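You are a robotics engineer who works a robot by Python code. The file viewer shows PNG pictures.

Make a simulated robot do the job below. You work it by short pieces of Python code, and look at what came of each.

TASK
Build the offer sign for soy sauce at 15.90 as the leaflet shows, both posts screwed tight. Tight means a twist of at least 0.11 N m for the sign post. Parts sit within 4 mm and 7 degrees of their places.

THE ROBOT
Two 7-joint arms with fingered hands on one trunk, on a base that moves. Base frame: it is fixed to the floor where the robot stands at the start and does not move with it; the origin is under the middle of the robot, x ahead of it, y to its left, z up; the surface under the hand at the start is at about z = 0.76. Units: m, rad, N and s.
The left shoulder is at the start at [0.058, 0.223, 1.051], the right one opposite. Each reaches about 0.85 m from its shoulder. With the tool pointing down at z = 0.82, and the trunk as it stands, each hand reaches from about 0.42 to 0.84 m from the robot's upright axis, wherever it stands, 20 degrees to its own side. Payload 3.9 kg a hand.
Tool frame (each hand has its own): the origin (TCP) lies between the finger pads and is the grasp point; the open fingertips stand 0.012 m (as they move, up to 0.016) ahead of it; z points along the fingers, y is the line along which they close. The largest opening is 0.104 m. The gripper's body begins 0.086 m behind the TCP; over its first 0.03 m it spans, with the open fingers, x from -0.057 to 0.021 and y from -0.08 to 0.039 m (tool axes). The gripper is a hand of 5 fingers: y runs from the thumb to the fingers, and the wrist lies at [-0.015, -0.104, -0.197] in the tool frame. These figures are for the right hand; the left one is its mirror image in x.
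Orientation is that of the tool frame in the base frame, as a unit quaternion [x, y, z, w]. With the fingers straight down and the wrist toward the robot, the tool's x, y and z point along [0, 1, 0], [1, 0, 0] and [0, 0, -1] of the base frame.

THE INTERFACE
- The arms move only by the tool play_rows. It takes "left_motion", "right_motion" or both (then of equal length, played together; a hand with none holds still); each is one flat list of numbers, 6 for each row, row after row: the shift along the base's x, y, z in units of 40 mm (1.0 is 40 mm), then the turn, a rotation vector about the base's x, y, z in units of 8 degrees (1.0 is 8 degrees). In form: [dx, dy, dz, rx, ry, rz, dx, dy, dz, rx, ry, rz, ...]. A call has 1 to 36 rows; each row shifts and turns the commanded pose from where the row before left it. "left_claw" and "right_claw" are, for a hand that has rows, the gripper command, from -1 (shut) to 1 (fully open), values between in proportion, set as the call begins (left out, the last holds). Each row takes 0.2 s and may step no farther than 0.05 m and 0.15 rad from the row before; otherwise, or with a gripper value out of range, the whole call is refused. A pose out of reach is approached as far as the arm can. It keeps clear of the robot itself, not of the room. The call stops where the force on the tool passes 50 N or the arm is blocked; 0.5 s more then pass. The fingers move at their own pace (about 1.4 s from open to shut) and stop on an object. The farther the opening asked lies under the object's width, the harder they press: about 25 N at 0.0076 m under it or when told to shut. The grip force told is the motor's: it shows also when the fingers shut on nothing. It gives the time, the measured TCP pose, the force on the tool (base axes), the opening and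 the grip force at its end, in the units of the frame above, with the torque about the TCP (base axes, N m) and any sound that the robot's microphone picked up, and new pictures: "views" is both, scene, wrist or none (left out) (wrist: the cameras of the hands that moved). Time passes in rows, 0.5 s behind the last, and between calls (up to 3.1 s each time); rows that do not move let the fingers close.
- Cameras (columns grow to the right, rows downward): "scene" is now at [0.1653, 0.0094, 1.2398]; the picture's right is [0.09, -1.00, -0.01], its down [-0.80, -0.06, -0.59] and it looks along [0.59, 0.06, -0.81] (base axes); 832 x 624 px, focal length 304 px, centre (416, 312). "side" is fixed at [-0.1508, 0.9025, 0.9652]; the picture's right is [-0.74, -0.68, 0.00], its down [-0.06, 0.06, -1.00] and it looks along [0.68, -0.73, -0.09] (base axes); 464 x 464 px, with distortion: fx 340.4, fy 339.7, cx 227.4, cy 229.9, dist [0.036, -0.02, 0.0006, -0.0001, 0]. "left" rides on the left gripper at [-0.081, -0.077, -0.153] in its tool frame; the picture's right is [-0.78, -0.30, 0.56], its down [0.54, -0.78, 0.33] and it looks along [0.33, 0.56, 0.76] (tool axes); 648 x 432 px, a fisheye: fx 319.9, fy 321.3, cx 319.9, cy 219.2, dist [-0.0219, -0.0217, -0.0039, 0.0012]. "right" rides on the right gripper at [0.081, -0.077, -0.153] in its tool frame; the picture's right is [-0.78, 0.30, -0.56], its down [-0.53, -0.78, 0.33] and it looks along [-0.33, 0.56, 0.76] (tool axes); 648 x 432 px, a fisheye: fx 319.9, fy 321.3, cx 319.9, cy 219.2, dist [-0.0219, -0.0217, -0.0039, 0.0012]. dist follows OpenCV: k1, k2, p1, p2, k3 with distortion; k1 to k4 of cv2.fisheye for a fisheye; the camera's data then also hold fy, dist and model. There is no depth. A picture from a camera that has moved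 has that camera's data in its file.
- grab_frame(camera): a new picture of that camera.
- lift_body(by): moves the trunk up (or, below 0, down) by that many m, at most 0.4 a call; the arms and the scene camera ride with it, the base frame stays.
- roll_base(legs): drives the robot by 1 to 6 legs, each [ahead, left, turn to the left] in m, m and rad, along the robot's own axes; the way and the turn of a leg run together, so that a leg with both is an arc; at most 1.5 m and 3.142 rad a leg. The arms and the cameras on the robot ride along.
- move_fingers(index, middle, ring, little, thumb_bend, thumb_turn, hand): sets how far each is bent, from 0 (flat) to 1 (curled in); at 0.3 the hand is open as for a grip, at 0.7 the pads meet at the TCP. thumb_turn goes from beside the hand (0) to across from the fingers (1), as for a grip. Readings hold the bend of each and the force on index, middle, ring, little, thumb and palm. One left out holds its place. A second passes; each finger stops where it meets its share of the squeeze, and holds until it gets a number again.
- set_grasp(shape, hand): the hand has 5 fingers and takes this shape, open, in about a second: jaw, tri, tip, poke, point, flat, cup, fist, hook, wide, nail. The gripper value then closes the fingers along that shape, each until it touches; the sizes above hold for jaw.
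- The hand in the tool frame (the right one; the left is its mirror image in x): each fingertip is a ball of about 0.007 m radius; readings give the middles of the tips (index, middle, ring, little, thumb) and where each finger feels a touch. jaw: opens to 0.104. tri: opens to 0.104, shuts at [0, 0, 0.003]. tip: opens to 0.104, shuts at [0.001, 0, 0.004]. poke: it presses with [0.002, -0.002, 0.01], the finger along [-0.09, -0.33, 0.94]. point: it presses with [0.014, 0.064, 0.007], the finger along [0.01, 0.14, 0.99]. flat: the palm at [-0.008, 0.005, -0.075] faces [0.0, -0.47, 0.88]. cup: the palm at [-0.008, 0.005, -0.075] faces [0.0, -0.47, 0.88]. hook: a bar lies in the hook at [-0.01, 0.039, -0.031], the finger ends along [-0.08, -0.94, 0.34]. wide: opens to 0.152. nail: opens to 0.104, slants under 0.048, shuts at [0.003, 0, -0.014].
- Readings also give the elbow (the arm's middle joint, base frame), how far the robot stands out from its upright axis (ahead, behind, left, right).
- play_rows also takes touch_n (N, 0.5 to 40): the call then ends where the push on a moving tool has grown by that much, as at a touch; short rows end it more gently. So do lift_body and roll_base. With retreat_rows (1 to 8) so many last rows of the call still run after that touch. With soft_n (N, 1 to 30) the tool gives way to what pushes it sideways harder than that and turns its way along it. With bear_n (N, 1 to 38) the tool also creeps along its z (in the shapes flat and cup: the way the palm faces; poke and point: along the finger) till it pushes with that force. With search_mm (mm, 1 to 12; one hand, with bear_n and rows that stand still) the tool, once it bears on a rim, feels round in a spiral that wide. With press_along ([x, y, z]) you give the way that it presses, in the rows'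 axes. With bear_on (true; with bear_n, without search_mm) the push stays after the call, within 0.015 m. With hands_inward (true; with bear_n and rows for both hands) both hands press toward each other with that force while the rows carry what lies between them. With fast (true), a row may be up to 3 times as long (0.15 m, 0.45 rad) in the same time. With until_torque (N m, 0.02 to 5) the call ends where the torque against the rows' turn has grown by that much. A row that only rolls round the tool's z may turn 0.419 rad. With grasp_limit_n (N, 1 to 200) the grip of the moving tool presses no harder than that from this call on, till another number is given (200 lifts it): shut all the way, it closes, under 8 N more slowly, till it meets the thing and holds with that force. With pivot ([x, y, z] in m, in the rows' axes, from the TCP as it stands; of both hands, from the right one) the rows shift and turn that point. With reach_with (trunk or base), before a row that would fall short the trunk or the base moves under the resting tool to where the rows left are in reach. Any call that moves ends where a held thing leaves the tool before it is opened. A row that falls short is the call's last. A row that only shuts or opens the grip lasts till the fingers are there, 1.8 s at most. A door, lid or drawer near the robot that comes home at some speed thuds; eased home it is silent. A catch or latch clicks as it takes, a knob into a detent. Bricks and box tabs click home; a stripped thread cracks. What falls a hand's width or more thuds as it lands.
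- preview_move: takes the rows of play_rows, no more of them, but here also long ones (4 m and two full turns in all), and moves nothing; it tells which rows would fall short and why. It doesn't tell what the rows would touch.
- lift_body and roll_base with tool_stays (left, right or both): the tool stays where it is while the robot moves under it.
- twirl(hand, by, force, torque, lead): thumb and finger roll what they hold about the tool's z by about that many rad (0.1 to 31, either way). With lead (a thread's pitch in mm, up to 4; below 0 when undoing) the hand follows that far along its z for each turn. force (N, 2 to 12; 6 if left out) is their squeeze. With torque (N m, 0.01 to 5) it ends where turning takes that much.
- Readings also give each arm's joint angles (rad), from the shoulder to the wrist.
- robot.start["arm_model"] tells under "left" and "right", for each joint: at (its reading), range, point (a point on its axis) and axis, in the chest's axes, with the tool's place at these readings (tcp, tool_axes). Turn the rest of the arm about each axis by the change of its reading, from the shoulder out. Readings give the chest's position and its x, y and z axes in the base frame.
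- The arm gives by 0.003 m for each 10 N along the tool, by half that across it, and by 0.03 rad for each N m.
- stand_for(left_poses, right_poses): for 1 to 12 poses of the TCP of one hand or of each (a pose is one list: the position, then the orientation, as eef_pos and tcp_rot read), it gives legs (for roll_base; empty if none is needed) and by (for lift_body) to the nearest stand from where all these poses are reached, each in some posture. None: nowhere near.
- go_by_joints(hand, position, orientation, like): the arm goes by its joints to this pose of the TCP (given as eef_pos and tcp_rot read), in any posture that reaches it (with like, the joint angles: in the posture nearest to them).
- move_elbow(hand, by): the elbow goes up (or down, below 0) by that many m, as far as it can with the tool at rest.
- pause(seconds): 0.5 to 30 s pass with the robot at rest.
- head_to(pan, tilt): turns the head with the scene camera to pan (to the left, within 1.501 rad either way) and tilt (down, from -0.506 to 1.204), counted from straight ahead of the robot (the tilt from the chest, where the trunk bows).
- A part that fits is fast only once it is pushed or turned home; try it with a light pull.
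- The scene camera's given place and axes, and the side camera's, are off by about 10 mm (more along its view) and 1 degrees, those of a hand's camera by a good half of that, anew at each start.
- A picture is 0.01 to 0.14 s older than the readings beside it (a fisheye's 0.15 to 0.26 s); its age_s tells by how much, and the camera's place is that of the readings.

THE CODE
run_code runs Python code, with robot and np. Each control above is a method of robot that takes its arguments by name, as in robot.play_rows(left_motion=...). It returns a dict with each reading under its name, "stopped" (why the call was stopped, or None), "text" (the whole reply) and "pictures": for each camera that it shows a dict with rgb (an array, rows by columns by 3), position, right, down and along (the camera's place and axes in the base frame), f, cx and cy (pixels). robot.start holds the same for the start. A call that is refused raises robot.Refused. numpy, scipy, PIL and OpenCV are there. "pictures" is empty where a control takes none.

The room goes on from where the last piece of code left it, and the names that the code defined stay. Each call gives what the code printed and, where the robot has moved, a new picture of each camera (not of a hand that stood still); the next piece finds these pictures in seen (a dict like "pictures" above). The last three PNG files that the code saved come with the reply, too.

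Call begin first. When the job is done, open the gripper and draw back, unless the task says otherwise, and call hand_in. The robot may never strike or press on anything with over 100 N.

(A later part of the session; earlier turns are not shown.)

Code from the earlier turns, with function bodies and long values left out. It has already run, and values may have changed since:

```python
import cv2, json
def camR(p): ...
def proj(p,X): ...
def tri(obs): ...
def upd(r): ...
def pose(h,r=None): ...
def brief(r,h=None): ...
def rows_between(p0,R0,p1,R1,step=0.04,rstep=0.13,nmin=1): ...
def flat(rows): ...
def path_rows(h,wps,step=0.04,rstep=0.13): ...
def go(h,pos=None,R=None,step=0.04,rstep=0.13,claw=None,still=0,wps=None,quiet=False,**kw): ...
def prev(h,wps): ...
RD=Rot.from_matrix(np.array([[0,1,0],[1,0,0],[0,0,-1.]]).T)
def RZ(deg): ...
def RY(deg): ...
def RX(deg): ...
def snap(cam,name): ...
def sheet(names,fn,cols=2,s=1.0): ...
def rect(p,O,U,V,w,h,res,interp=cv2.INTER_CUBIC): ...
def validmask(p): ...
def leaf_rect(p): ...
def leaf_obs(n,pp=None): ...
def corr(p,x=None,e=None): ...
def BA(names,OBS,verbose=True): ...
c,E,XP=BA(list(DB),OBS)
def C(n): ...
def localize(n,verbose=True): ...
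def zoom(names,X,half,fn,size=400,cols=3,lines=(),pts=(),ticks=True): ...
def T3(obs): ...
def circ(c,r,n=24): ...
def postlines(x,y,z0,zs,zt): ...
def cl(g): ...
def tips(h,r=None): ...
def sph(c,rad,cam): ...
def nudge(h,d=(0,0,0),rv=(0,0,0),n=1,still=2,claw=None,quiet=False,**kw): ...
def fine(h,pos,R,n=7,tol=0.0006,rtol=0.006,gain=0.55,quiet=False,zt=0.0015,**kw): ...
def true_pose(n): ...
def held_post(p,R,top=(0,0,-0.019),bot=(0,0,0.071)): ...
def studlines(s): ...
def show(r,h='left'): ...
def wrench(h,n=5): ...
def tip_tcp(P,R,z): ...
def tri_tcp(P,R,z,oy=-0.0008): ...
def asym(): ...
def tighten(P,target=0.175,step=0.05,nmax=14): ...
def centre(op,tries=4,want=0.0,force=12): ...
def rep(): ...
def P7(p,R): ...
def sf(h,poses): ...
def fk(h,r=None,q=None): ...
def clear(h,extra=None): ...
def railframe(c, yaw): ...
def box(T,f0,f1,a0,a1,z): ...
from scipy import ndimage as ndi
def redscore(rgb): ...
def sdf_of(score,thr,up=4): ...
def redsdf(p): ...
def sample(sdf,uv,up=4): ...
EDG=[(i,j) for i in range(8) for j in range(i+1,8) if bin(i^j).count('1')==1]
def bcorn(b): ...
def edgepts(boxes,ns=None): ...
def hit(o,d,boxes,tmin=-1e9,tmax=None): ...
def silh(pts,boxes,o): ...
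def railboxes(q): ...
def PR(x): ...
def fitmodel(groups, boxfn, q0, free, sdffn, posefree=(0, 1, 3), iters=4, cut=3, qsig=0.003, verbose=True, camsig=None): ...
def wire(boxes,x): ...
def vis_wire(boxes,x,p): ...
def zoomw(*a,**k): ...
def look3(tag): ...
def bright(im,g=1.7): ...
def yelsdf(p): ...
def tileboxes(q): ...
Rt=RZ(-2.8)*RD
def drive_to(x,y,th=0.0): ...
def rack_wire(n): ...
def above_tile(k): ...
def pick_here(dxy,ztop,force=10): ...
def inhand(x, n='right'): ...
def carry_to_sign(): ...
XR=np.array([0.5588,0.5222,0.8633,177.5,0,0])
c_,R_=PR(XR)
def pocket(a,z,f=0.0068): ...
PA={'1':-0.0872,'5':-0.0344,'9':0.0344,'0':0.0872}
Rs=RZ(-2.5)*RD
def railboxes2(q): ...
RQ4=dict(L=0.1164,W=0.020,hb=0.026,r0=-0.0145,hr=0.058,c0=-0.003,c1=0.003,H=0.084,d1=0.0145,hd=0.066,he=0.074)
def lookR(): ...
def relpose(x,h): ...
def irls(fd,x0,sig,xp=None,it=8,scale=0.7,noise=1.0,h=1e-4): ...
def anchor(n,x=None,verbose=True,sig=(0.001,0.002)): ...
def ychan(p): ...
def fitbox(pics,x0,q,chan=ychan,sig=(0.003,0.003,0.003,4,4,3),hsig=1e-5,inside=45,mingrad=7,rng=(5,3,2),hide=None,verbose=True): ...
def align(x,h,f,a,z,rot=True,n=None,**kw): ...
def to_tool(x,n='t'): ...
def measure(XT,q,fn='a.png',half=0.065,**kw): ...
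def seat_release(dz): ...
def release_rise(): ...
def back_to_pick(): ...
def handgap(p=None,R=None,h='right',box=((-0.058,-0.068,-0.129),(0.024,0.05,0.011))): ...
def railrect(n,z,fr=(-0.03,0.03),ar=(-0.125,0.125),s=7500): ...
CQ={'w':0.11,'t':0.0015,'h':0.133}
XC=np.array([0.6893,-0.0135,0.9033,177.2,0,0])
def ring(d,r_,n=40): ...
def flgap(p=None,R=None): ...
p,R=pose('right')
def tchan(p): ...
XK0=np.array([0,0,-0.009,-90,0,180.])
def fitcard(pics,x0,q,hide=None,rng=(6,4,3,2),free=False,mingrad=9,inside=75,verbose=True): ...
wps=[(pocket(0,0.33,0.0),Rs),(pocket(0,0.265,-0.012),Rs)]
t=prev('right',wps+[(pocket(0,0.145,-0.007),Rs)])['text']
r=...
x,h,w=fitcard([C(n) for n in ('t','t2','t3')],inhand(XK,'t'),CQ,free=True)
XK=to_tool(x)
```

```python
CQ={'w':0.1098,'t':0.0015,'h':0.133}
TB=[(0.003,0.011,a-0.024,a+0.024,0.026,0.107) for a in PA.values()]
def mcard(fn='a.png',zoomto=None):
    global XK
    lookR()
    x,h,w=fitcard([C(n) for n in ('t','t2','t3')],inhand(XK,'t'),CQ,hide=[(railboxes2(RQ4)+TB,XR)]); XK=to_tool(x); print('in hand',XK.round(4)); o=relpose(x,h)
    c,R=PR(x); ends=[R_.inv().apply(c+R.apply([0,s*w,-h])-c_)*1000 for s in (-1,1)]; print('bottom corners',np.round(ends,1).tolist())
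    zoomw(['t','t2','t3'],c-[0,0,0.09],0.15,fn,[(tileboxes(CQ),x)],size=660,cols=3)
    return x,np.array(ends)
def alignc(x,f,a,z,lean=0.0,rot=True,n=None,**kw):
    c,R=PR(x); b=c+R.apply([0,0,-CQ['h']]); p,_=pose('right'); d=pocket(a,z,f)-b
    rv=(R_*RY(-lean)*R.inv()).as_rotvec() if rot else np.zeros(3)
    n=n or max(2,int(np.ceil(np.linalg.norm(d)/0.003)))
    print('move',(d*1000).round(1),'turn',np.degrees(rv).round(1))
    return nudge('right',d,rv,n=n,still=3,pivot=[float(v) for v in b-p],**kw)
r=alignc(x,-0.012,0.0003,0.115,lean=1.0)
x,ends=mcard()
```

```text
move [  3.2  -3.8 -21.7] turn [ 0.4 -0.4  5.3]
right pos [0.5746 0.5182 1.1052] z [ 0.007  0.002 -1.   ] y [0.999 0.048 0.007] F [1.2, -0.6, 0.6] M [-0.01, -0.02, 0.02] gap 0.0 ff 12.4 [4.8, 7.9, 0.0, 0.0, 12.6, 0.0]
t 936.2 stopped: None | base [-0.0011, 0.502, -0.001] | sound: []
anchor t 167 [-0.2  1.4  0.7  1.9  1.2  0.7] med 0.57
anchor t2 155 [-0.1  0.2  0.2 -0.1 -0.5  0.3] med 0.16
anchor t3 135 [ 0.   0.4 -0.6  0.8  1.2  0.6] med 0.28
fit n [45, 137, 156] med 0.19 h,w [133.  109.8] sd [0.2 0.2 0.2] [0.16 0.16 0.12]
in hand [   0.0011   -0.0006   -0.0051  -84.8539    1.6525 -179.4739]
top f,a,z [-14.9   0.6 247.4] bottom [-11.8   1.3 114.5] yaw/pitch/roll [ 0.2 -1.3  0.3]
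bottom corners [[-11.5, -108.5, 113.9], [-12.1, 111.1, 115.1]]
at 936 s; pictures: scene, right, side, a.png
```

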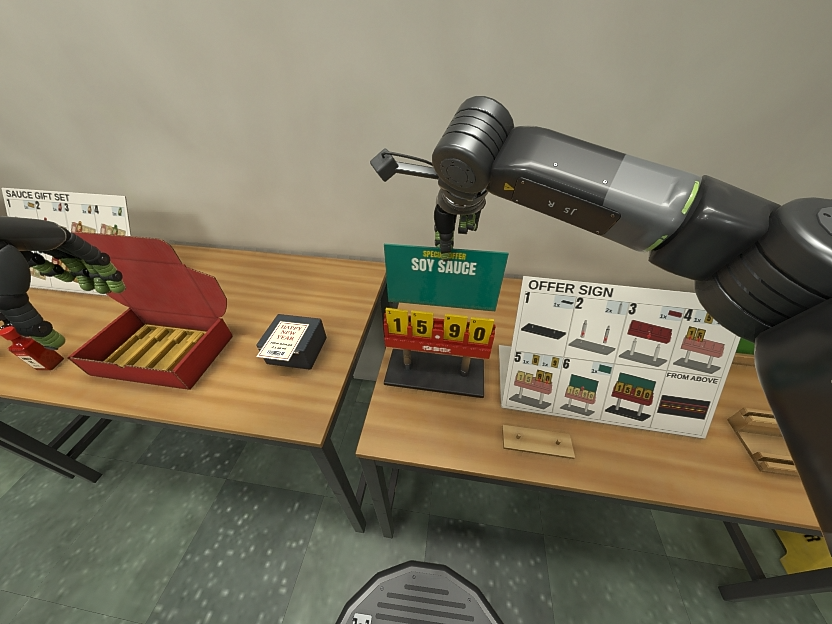

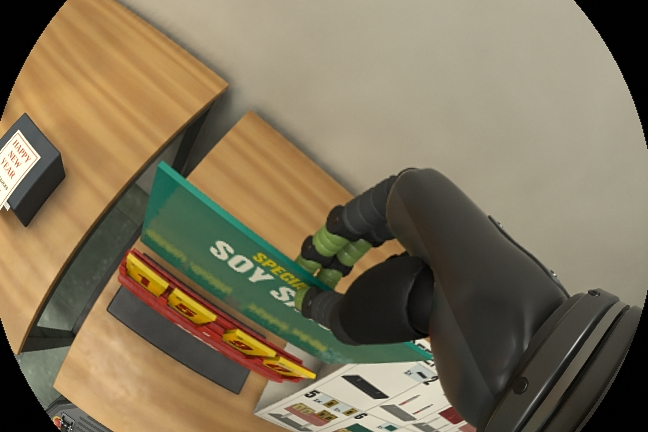

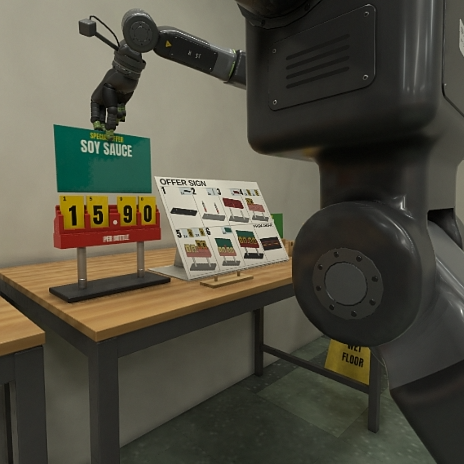

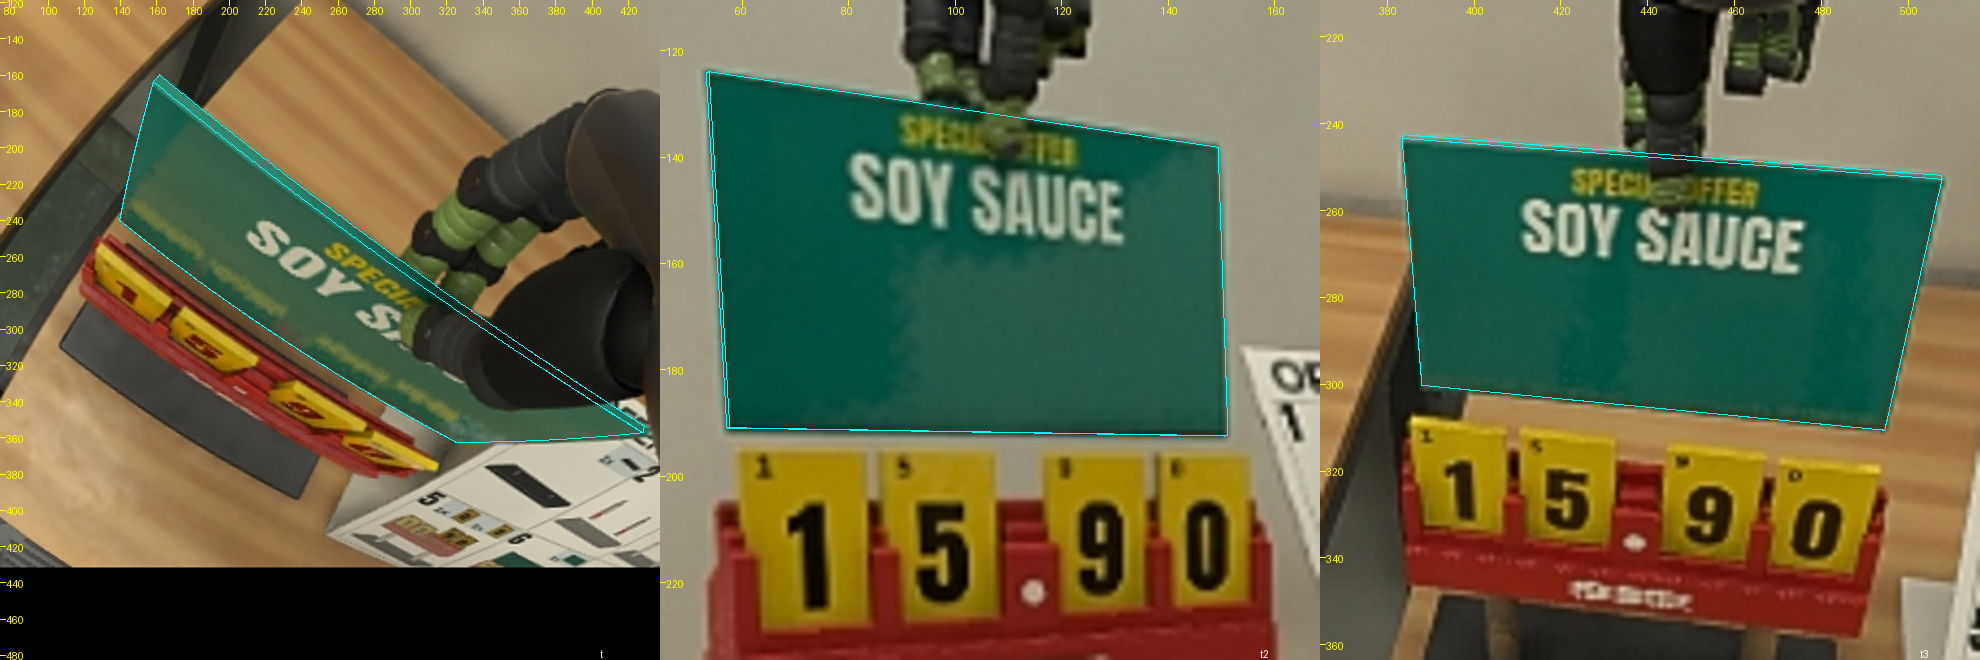

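```python
r=alignc(x,-0.010,0.0002,0.073,lean=1.0,n=10,touch_n=2)
x,ends=mcard(); clear('right')
```

```text
move [ -1.8   1.2 -41.5] turn [ 0.3 -0.3 -0.2]
right pos [0.5712 0.5172 1.0632] z [ 0.01   0.013 -1.   ] y [0.999 0.047 0.01 ] F [0.7, 0.1, -0.9] M [0.02, 0.01, -0.04] gap 0.0 ff 12.4 [5.0, 7.2, 0.0, 0.0, 12.2, 0.0]
t 939.2 stopped: None | base [-0.0011, 0.502, -0.001] | sound: []
anchor t 108 [-1.   1.1  0.1  1.5  1.7 -0.2] med 0.25
anchor t2 155 [-0.1  0.2  0.2 -0.1 -0.5  0.3] med 0.19
anchor t3 135 [-0.   0.3 -0.7  0.7  1.4  0.6] med 0.28
fit n [43, 84, 91] med 0.11 h,w [133.  109.8] sd [0.3 0.2 0.2] [0.18 0.35 0.15]
in hand [   0.0026    0.0003   -0.0063  -84.8694    0.899  -179.1965]
top f,a,z [-11.3   0.6 206. ] bottom [-10.2   0.5  73. ] yaw/pitch/roll [ 0.  -0.5 -0. ]
bottom corners [[-10.1, -109.3, 73.1], [-10.3, 110.3, 73.0]]
axis-to-leaflet: upper 0.346 fore 0.309 wrist 0.274 hand 0.176 cam 0.274 elbow [0.341 0.221 1.226] wrist [0.464 0.495 1.261]
at 939 s; pictures: scene, right, side, a.png
```

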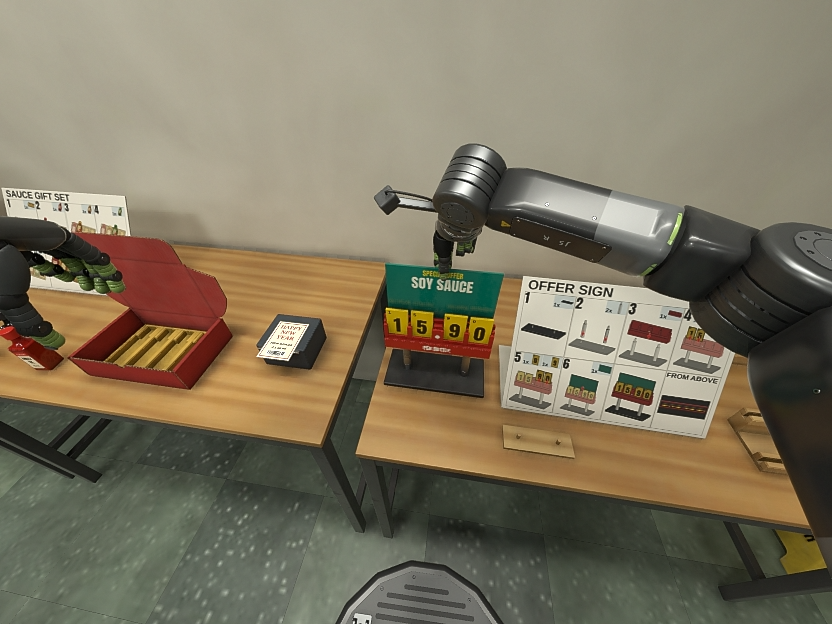

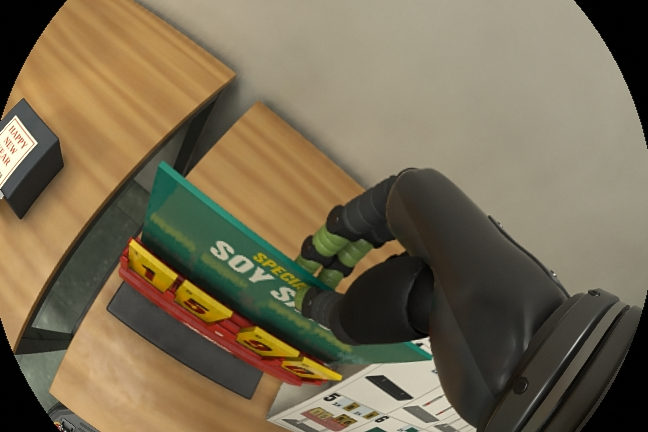

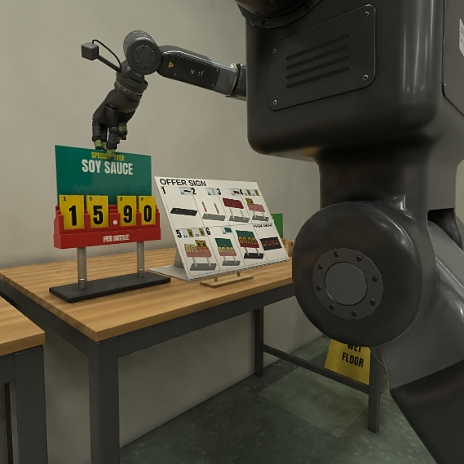

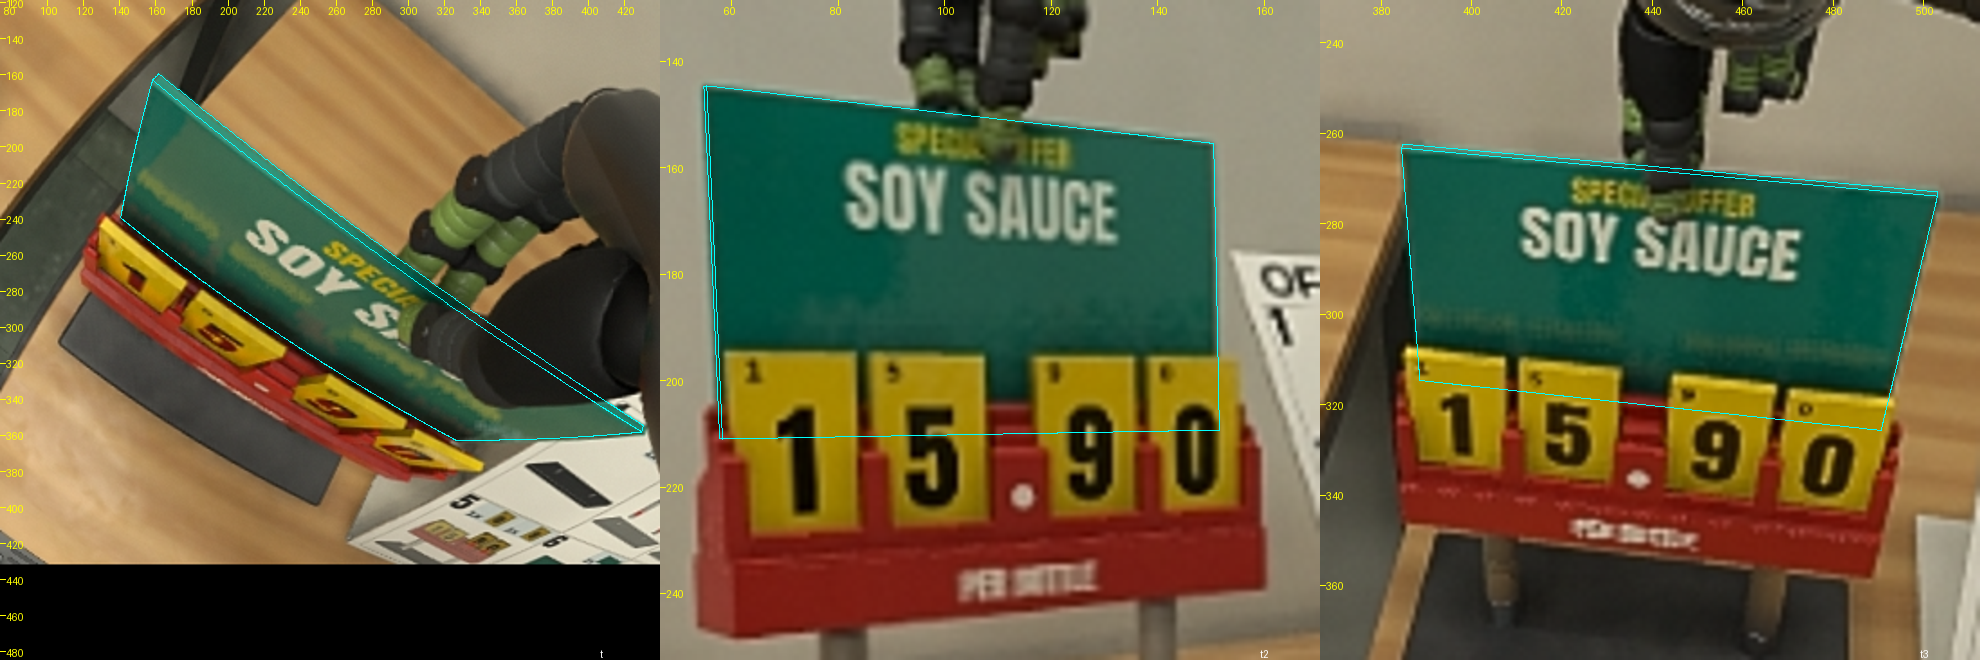

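```python
r=alignc(x,-0.0055,0.0003,0.069,rot=False,n=3,touch_n=2)
x,ends=mcard()
```

```text
move [-4.7  0.4 -4. ] turn [0. 0. 0.]
right pos [0.5666 0.5176 1.0595] z [ 0.011  0.012 -1.   ] y [0.999 0.047 0.012] F [0.5, -0.4, -0.4] M [-0.04, -0.01, -0.03] gap 0.0 ff 12.3 [4.9, 7.2, 0.0, 0.0, 12.1, 0.1]
t 940.6 stopped: None | base [-0.0011, 0.502, -0.001] | sound: []
anchor t 101 [-1.4  1.5 -0.5  2.1  2.3  0.4] med 0.32
anchor t2 156 [-0.1  0.2  0.2 -0.1 -0.5  0.2] med 0.18
anchor t3 135 [-0.   0.4 -0.7  0.8  1.4  0.6] med 0.25
fit n [39, 84, 87] med 0.12 h,w [133.  109.8] sd [0.3 0.2 0.2] [0.18 0.4  0.16]
in hand [   0.0014    0.0002   -0.0078  -85.2843    0.3279 -179.7064]
top f,a,z [ -6.2   1.2 203.2] bottom [-6.5 -0.  70.2] yaw/pitch/roll [ 0.5  0.1 -0.5]
bottom corners [[-5.6, -109.8, 71.2], [-7.4, 109.8, 69.2]]
at 941 s; pictures: scene, right, side, a.png
```

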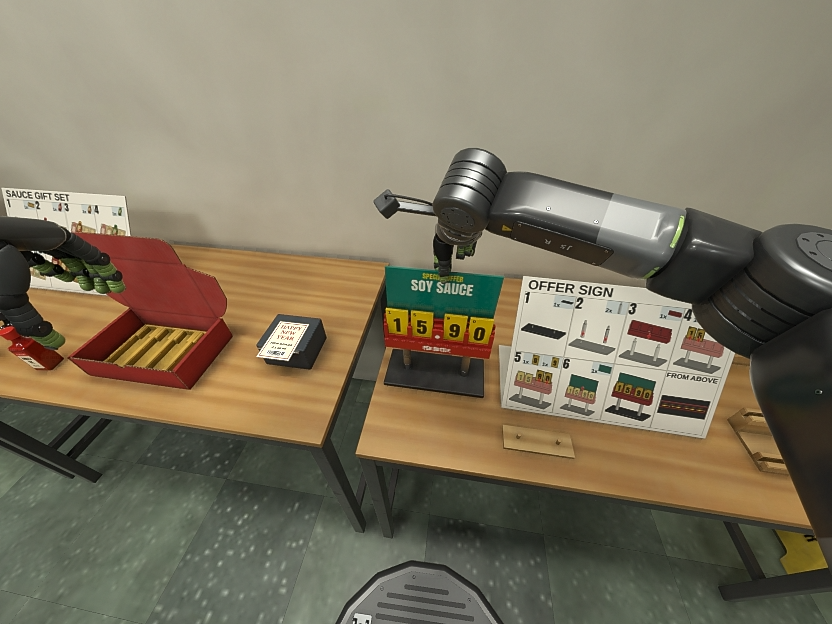

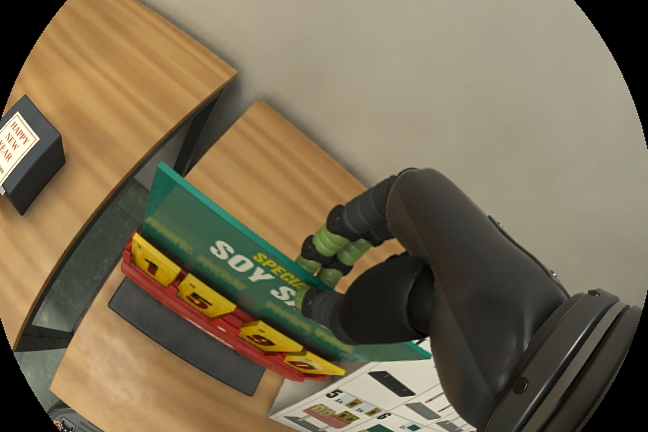

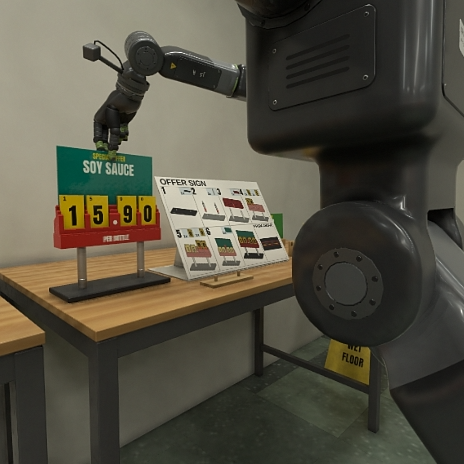

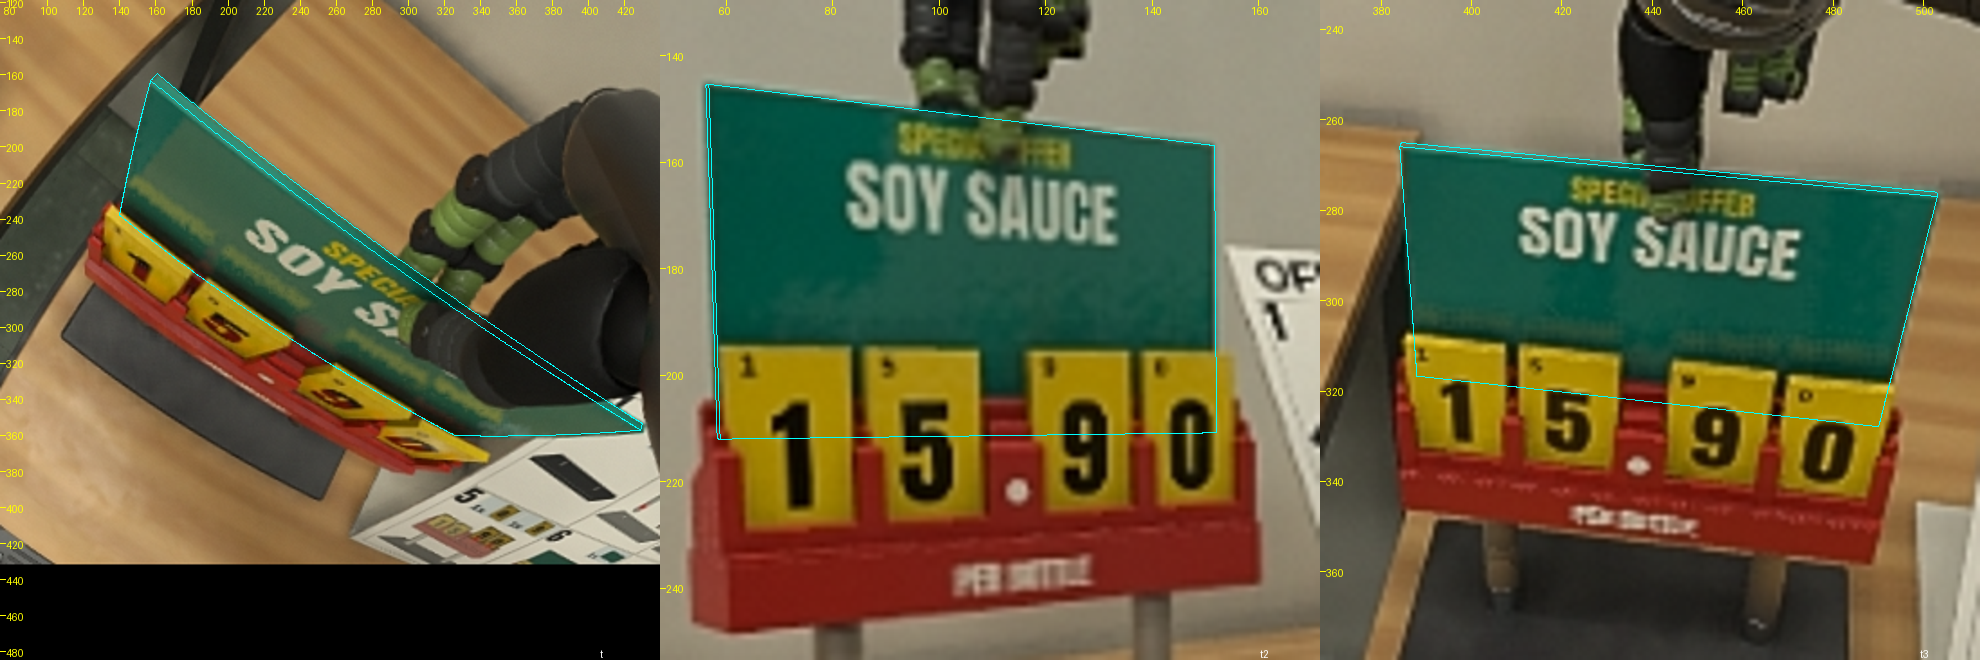

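```python
r=nudge('right',(-0.0005,0,-0.017),n=10,still=2,touch_n=1.5); print(r.get('right_mean force'))
x,ends=mcard()
```

```text
right pos [0.5656 0.5191 1.0424] z [ 0.01   0.013 -1.   ] y [0.999 0.047 0.01 ] F [-0.1, -0.7, -0.8] M [-0.03, -0.01, 0.0] gap 0.0 ff 12.0 [5.0, 7.0, 0.1, 0.0, 11.9, 0.1]
t 943.2 stopped: None | base [-0.0011, 0.502, -0.001] | sound: []
[-0.03, -0.28, -1.3]
anchor t 97 [-1.   1.  -0.5  1.5  1.7  0.1] med 0.25
anchor t2 155 [-0.1  0.2  0.2 -0.1 -0.5  0.2] med 0.19
anchor t3 135 [-0.   0.4 -0.7  0.8  1.4  0.6] med 0.25
fit n [38, 72, 75] med 0.12 h,w [133.  109.8] sd [0.3 0.2 0.3] [0.19 0.5  0.17]
in hand [   0.0015   -0.0002   -0.0076  -85.0266    0.2794 -179.5481]
top f,a,z [ -5.2   0.3 186. ] bottom [-5.5 -0.6 53. ] yaw/pitch/roll [ 0.2  0.1 -0.4]
bottom corners [[-5.1, -110.4, 53.7], [-5.9, 109.2, 52.2]]
at 943 s; pictures: scene, right, side, a.png
```

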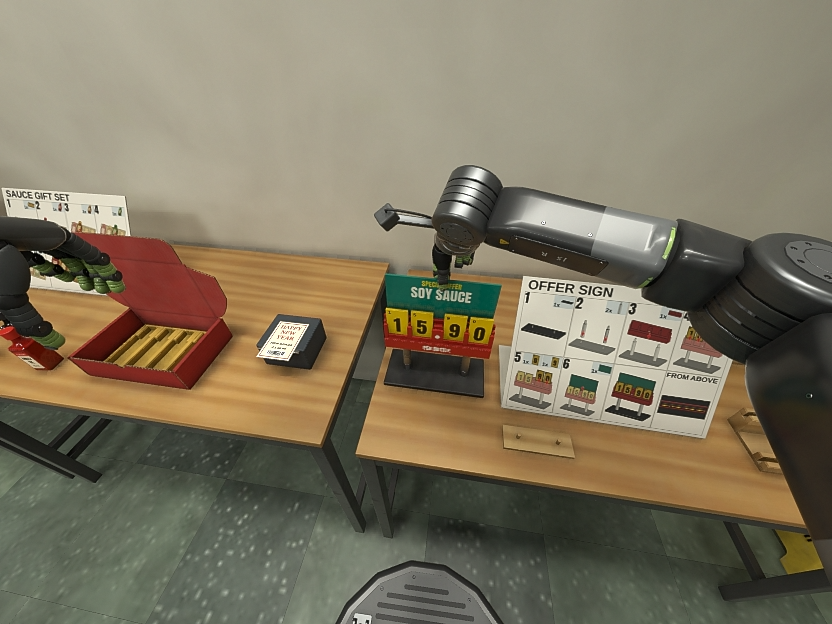

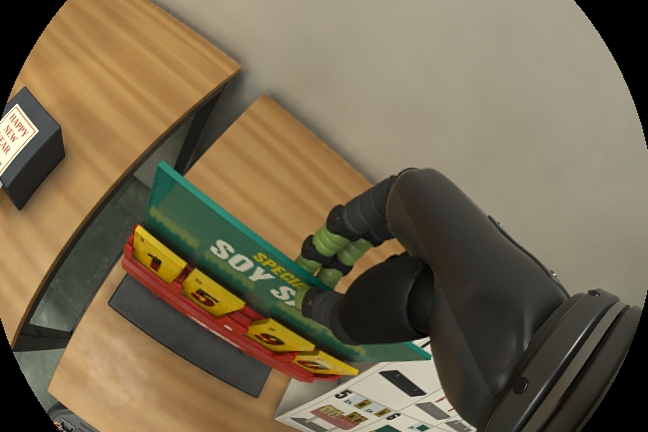

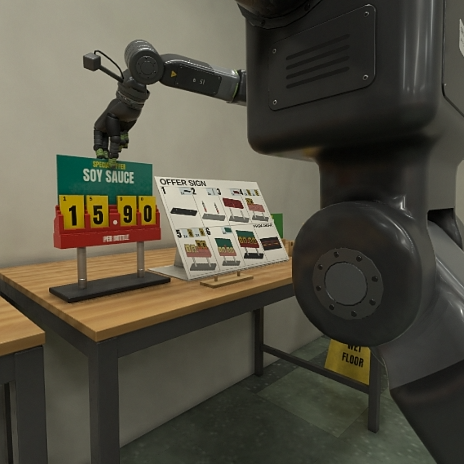

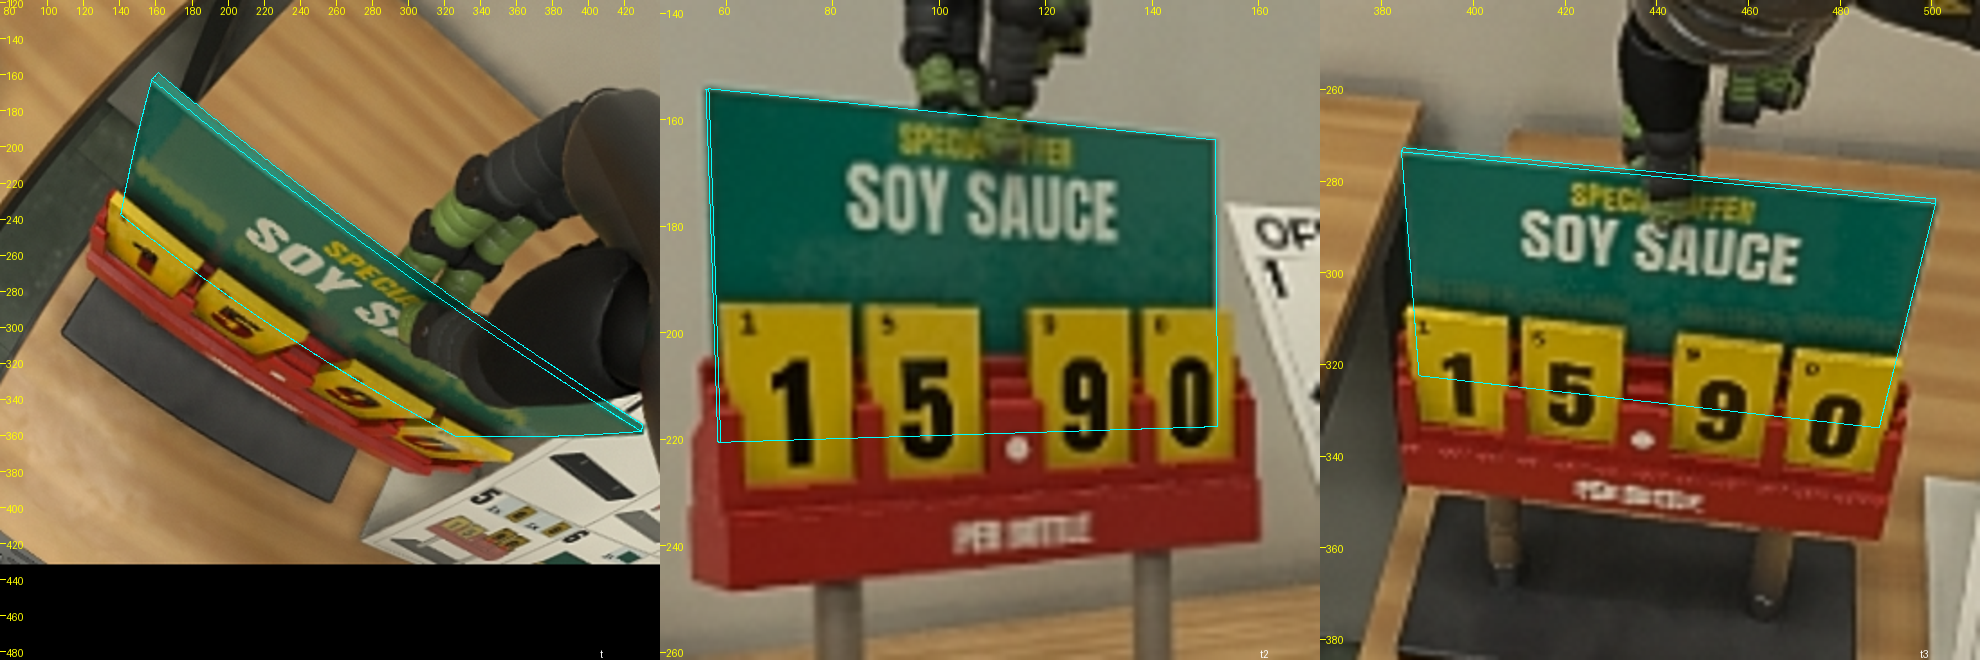

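```python
r=nudge('right',(0.0008,0,-0.034),n=18,still=0,touch_n=2.5); print(r.get('right_mean force'))
x,ends=mcard()
```

```text
right pos [0.5657 0.5188 1.0191] z [ 0.011  0.012 -1.   ] y [0.999 0.047 0.012] F [-1.1, 0.0, -0.1] M [0.02, -0.01, -0.03] gap 0.0 ff 12.0 [5.7, 6.9, 0.1, 0.0, 12.5, 0.0]
t 946.7 stopped: stopped in row 15 (right hand): the force on the tool changed by as much as was asked; the commanded pose now lies on the row's line, as far along as the tool got | base [-0.0011, 0.502, -0.001] | sound: []
None
anchor t 96 [-0.9  0.4 -0.4  0.8  1.4 -0.7] med 0.28
anchor t2 155 [-0.1  0.2  0.2 -0.2 -0.5  0.2] med 0.2
anchor t3 135 [-0.   0.4 -0.7  0.8  1.4  0.6] med 0.27
fit n [32, 60, 62] med 0.13 h,w [133.  109.8] sd [0.3 0.2 0.3] [0.21 0.83 0.2 ]
in hand [   0.0025    0.0006   -0.0077  -84.6154    1.4288 -179.0399]
top f,a,z [ -6.1   0.2 163. ] bottom [-4.   0.7 30. ] yaw/pitch/roll [-0.2 -0.9  0.2]
bottom corners [[-4.5, -109.1, 29.6], [-3.6, 110.5, 30.4]]
at 947 s; pictures: scene, right, side, a.png
```

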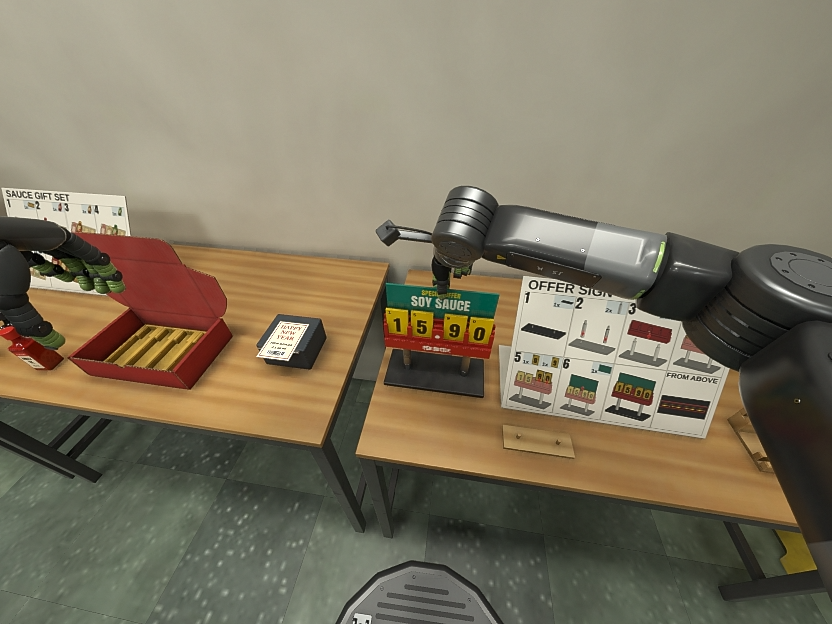

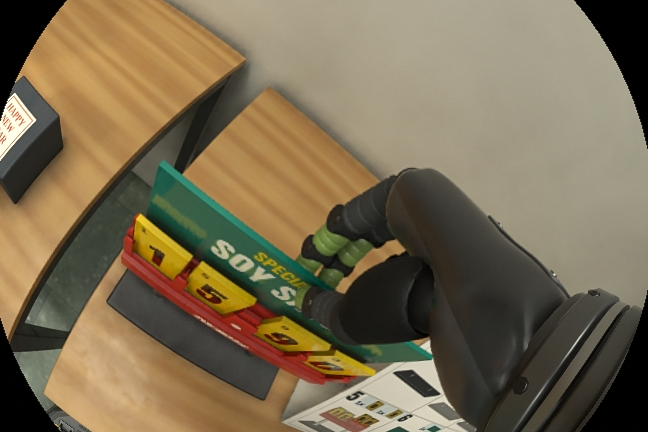

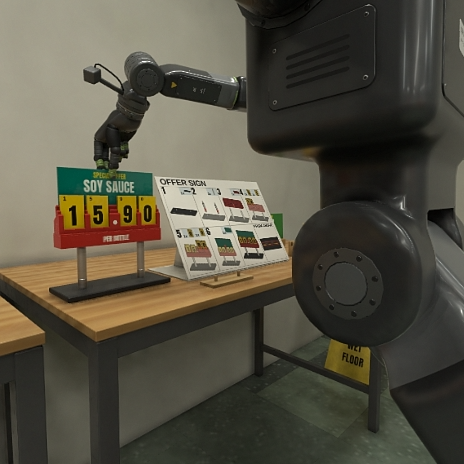

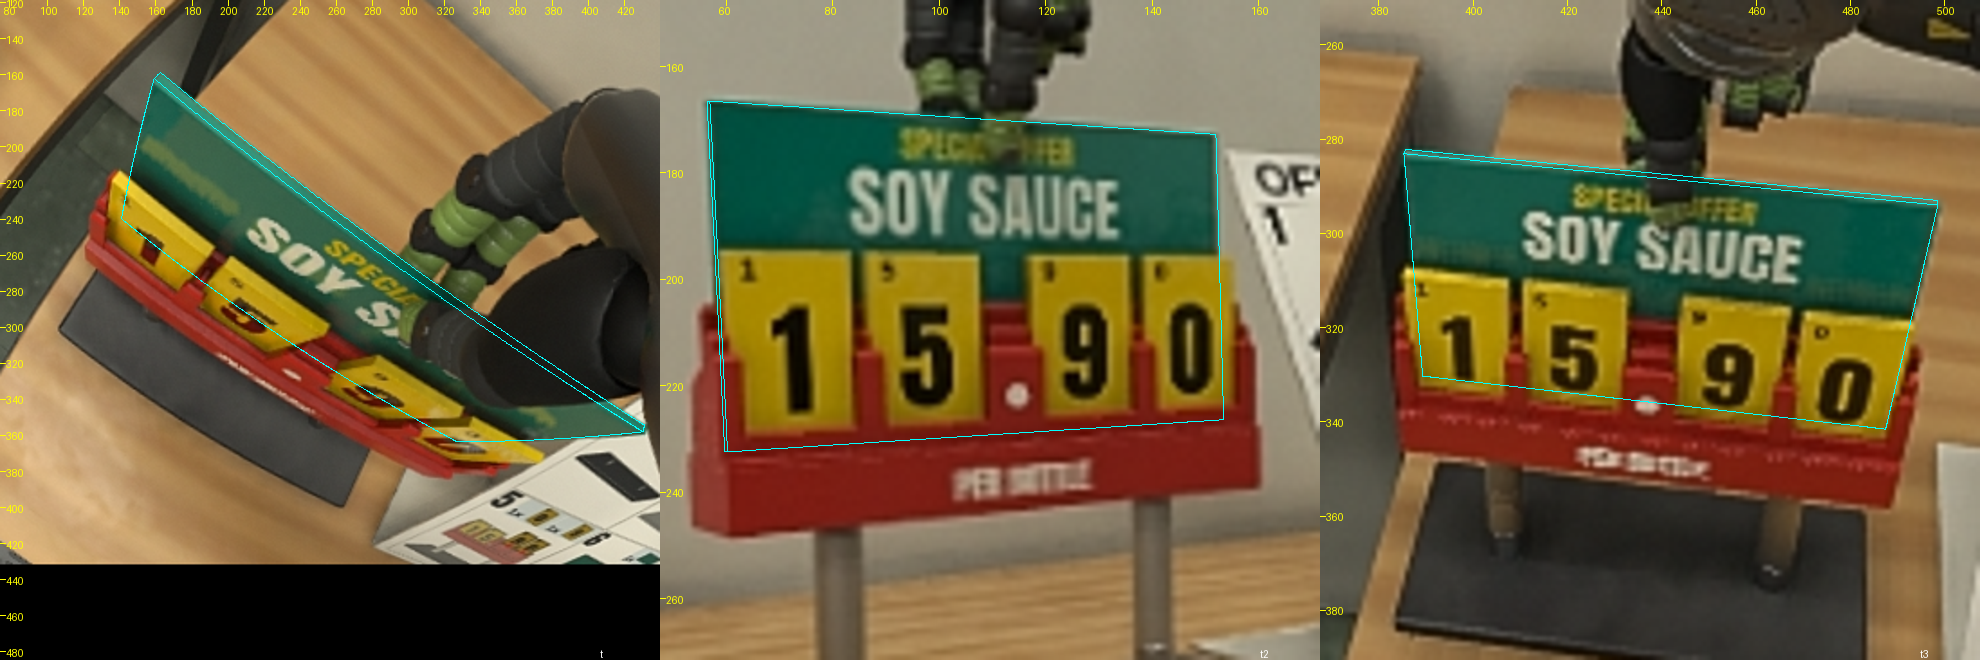

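```python
for i in range(5):
    r=nudge('right',(0,0,-0.001),n=1,still=4,quiet=True)
    F=r.get('right_mean force'); print(round((pose('right')[0][2]-c_[2])*1000,1),F,r['sound'] if 'sound' in r else '')
    if F[2]>1.5: break
x,ends=mcard()
```

```text
155.5 [0.05, -0.16, 0.9] 
155.4 [0.43, 0.16, 2.04] 
anchor t 98 [-1.1  0.5 -0.6  1.   1.7 -0.5] med 0.28
anchor t2 151 [-0.1  0.2  0.2 -0.1 -0.5  0.2] med 0.19
anchor t3 135 [-0.   0.4 -0.7  0.7  1.4  0.6] med 0.29
fit n [31, 60, 62] med 0.1 h,w [133.  109.8] sd [0.3 0.2 0.3] [0.21 0.86 0.2 ]
in hand [   0.0024    0.0004   -0.0084  -84.6515    1.3348 -179.0255]
top f,a,z [ -5.8   0.2 163. ] bottom [-3.8  0.7 30. ] yaw/pitch/roll [-0.2 -0.8  0.2]
bottom corners [[-4.2, -109.1, 29.6], [-3.5, 110.5, 30.4]]
at 949 s; pictures: scene, side, a.png
```

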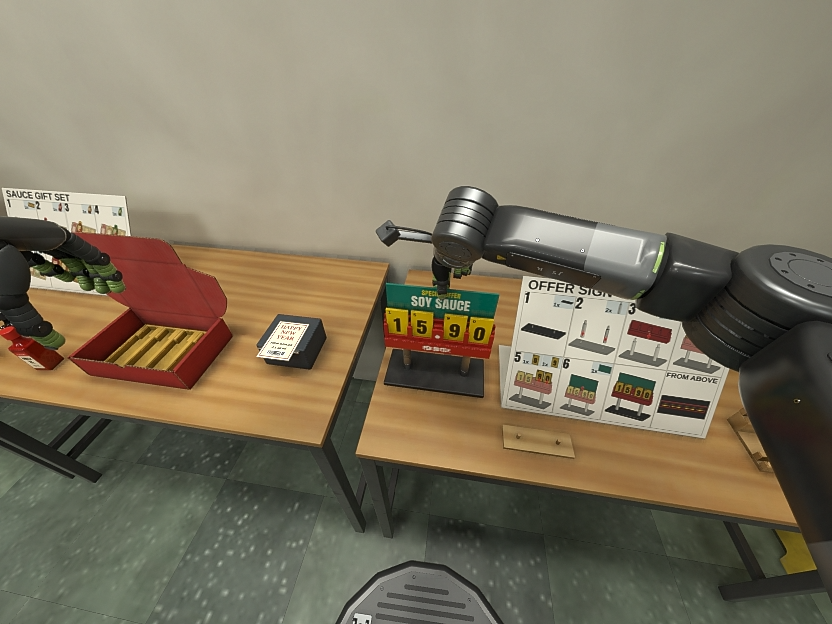

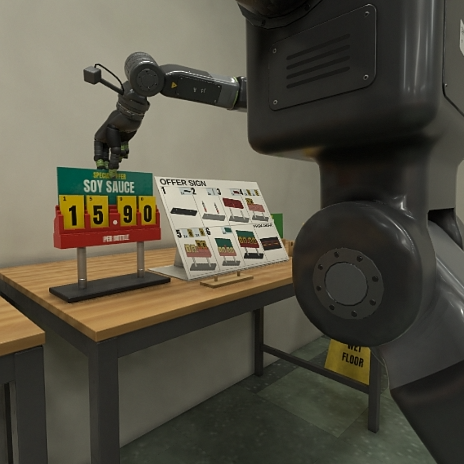

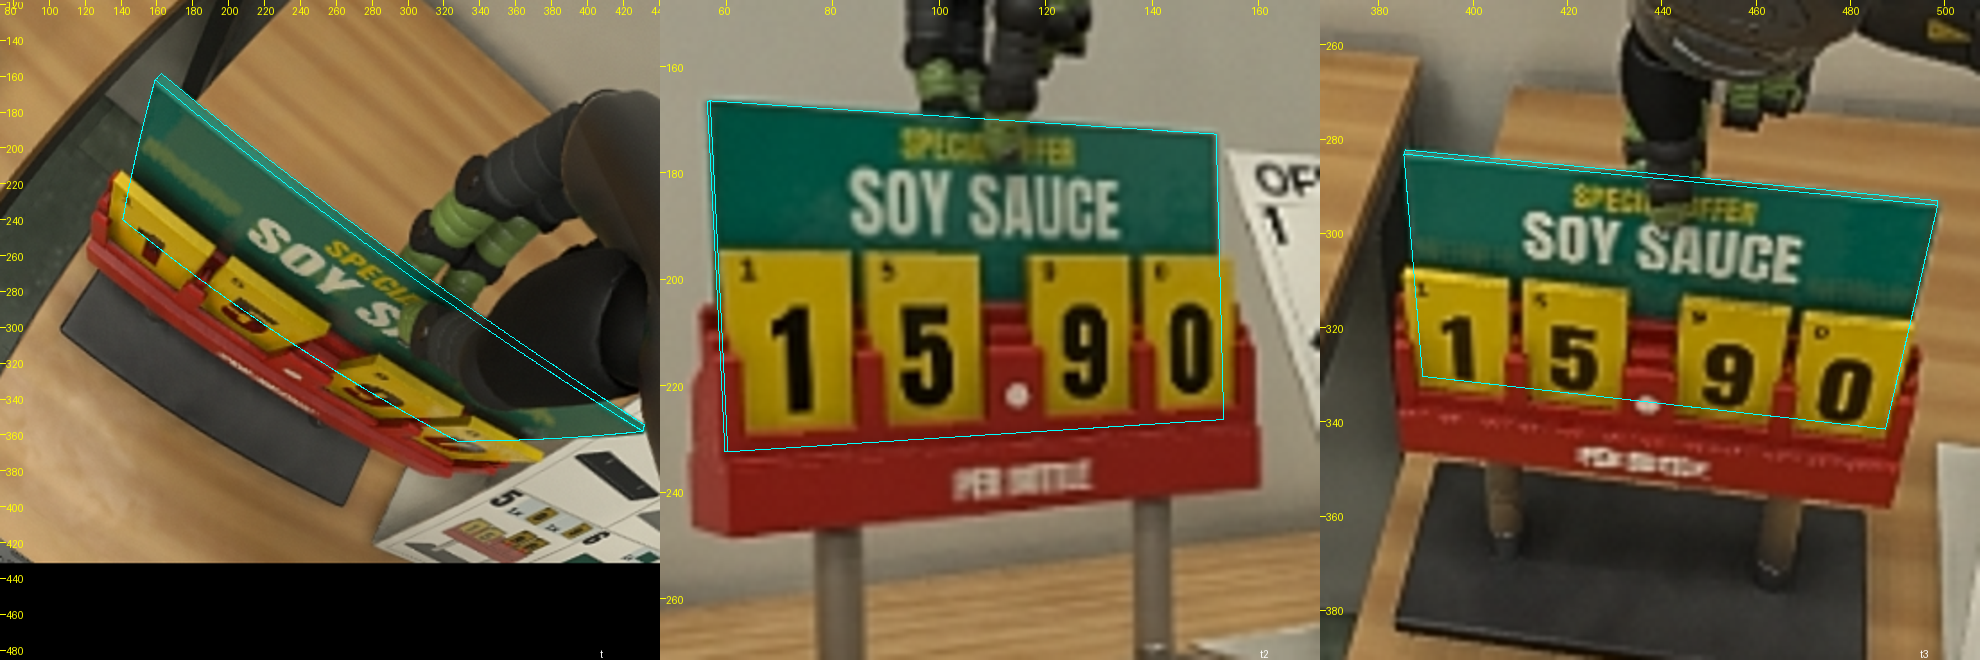

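```python
r=nudge('right',(0,0,0.004),n=2,still=2)
r=nudge('right',(-0.0015,0,0),rv=(0,np.radians(-1.6),0),n=3,still=3,touch_n=2); print(r.get('right_mean force'))
x,ends=mcard()
for i in range(7):
    r=nudge('right',(0,0,-0.001),n=1,still=4,quiet=True)
    F=r.get('right_mean force'); print(round((pose('right')[0][2]-c_[2])*1000,1),F)
    if F[2]>0.3: break
x,ends=mcard()
```

```text
right pos [0.5664 0.5191 1.0224] z [ 0.011  0.012 -1.   ] y [0.999 0.047 0.012] F [0.4, 0.5, -0.7] M [-0.01, -0.02, -0.03] gap 0.0 ff 11.6 [6.4, 5.3, 0.0, 0.0, 11.6, 0.0]
t 949.9 stopped: None | base [-0.0011, 0.502, -0.001] | sound: []
right pos [0.5623 0.5186 1.0225] z [ 0.044  0.014 -0.999] y [0.998 0.044 0.044] F [0.2, 0.3, -0.1] M [0.03, -0.02, -0.02] gap 0.0 ff 11.8 [6.4, 5.3, 0.0, 0.0, 11.7, 0.0]
t 951.2 stopped: None | base [-0.0011, 0.502, -0.001] | sound: []
[0.12, -0.03, -0.87]
anchor t 98 [-1.1  1.  -0.6  1.6  1.8 -0.2] med 0.25
anchor t2 155 [-0.1  0.2  0.2 -0.1 -0.5  0.2] med 0.19
anchor t3 134 [-0.1  0.4 -0.7  0.8  1.5  0.6] med 0.24
fit n [32, 60, 62] med 0.12 h,w [133.  109.8] sd [0.3 0.2 0.3] [0.21 0.8  0.2 ]
in hand [   0.0011    0.0012   -0.0062  -85.0127    0.386  -178.8817]
top f,a,z [ -3.    1.1 164.6] bottom [-7.6  1.4 31.7] yaw/pitch/roll [-0.   2.   0.1]
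bottom corners [[-7.6, -108.4, 31.4], [-7.6, 111.2, 32.0]]
159.0 [0.12, 0.05, -0.48]
157.3 [-0.05, 0.1, -0.64]
156.9 [0.3, -0.08, 1.68]
anchor t 97 [-1.2  0.3 -0.5  0.8  1.8 -0.6] med 0.29
anchor t2 155 [-0.1  0.2  0.2 -0.1 -0.5  0.3] med 0.2
anchor t3 135 [-0.   0.4 -0.7  0.8  1.4  0.6] med 0.28
fit n [29, 61, 60] med 0.16 h,w [133.  109.8] sd [0.3 0.2 0.3] [0.21 1.   0.2 ]
in hand [   0.0019    0.0008   -0.0068  -85.0554    0.3503 -179.0625]
top f,a,z [ -3.5   1.  163. ] bottom [-8.2  1.4 30.1] yaw/pitch/roll [0.1 2.  0.2]
bottom corners [[-8.0, -108.4, 29.8], [-8.4, 111.2, 30.5]]
at 955 s; pictures: scene, side, a.png
```

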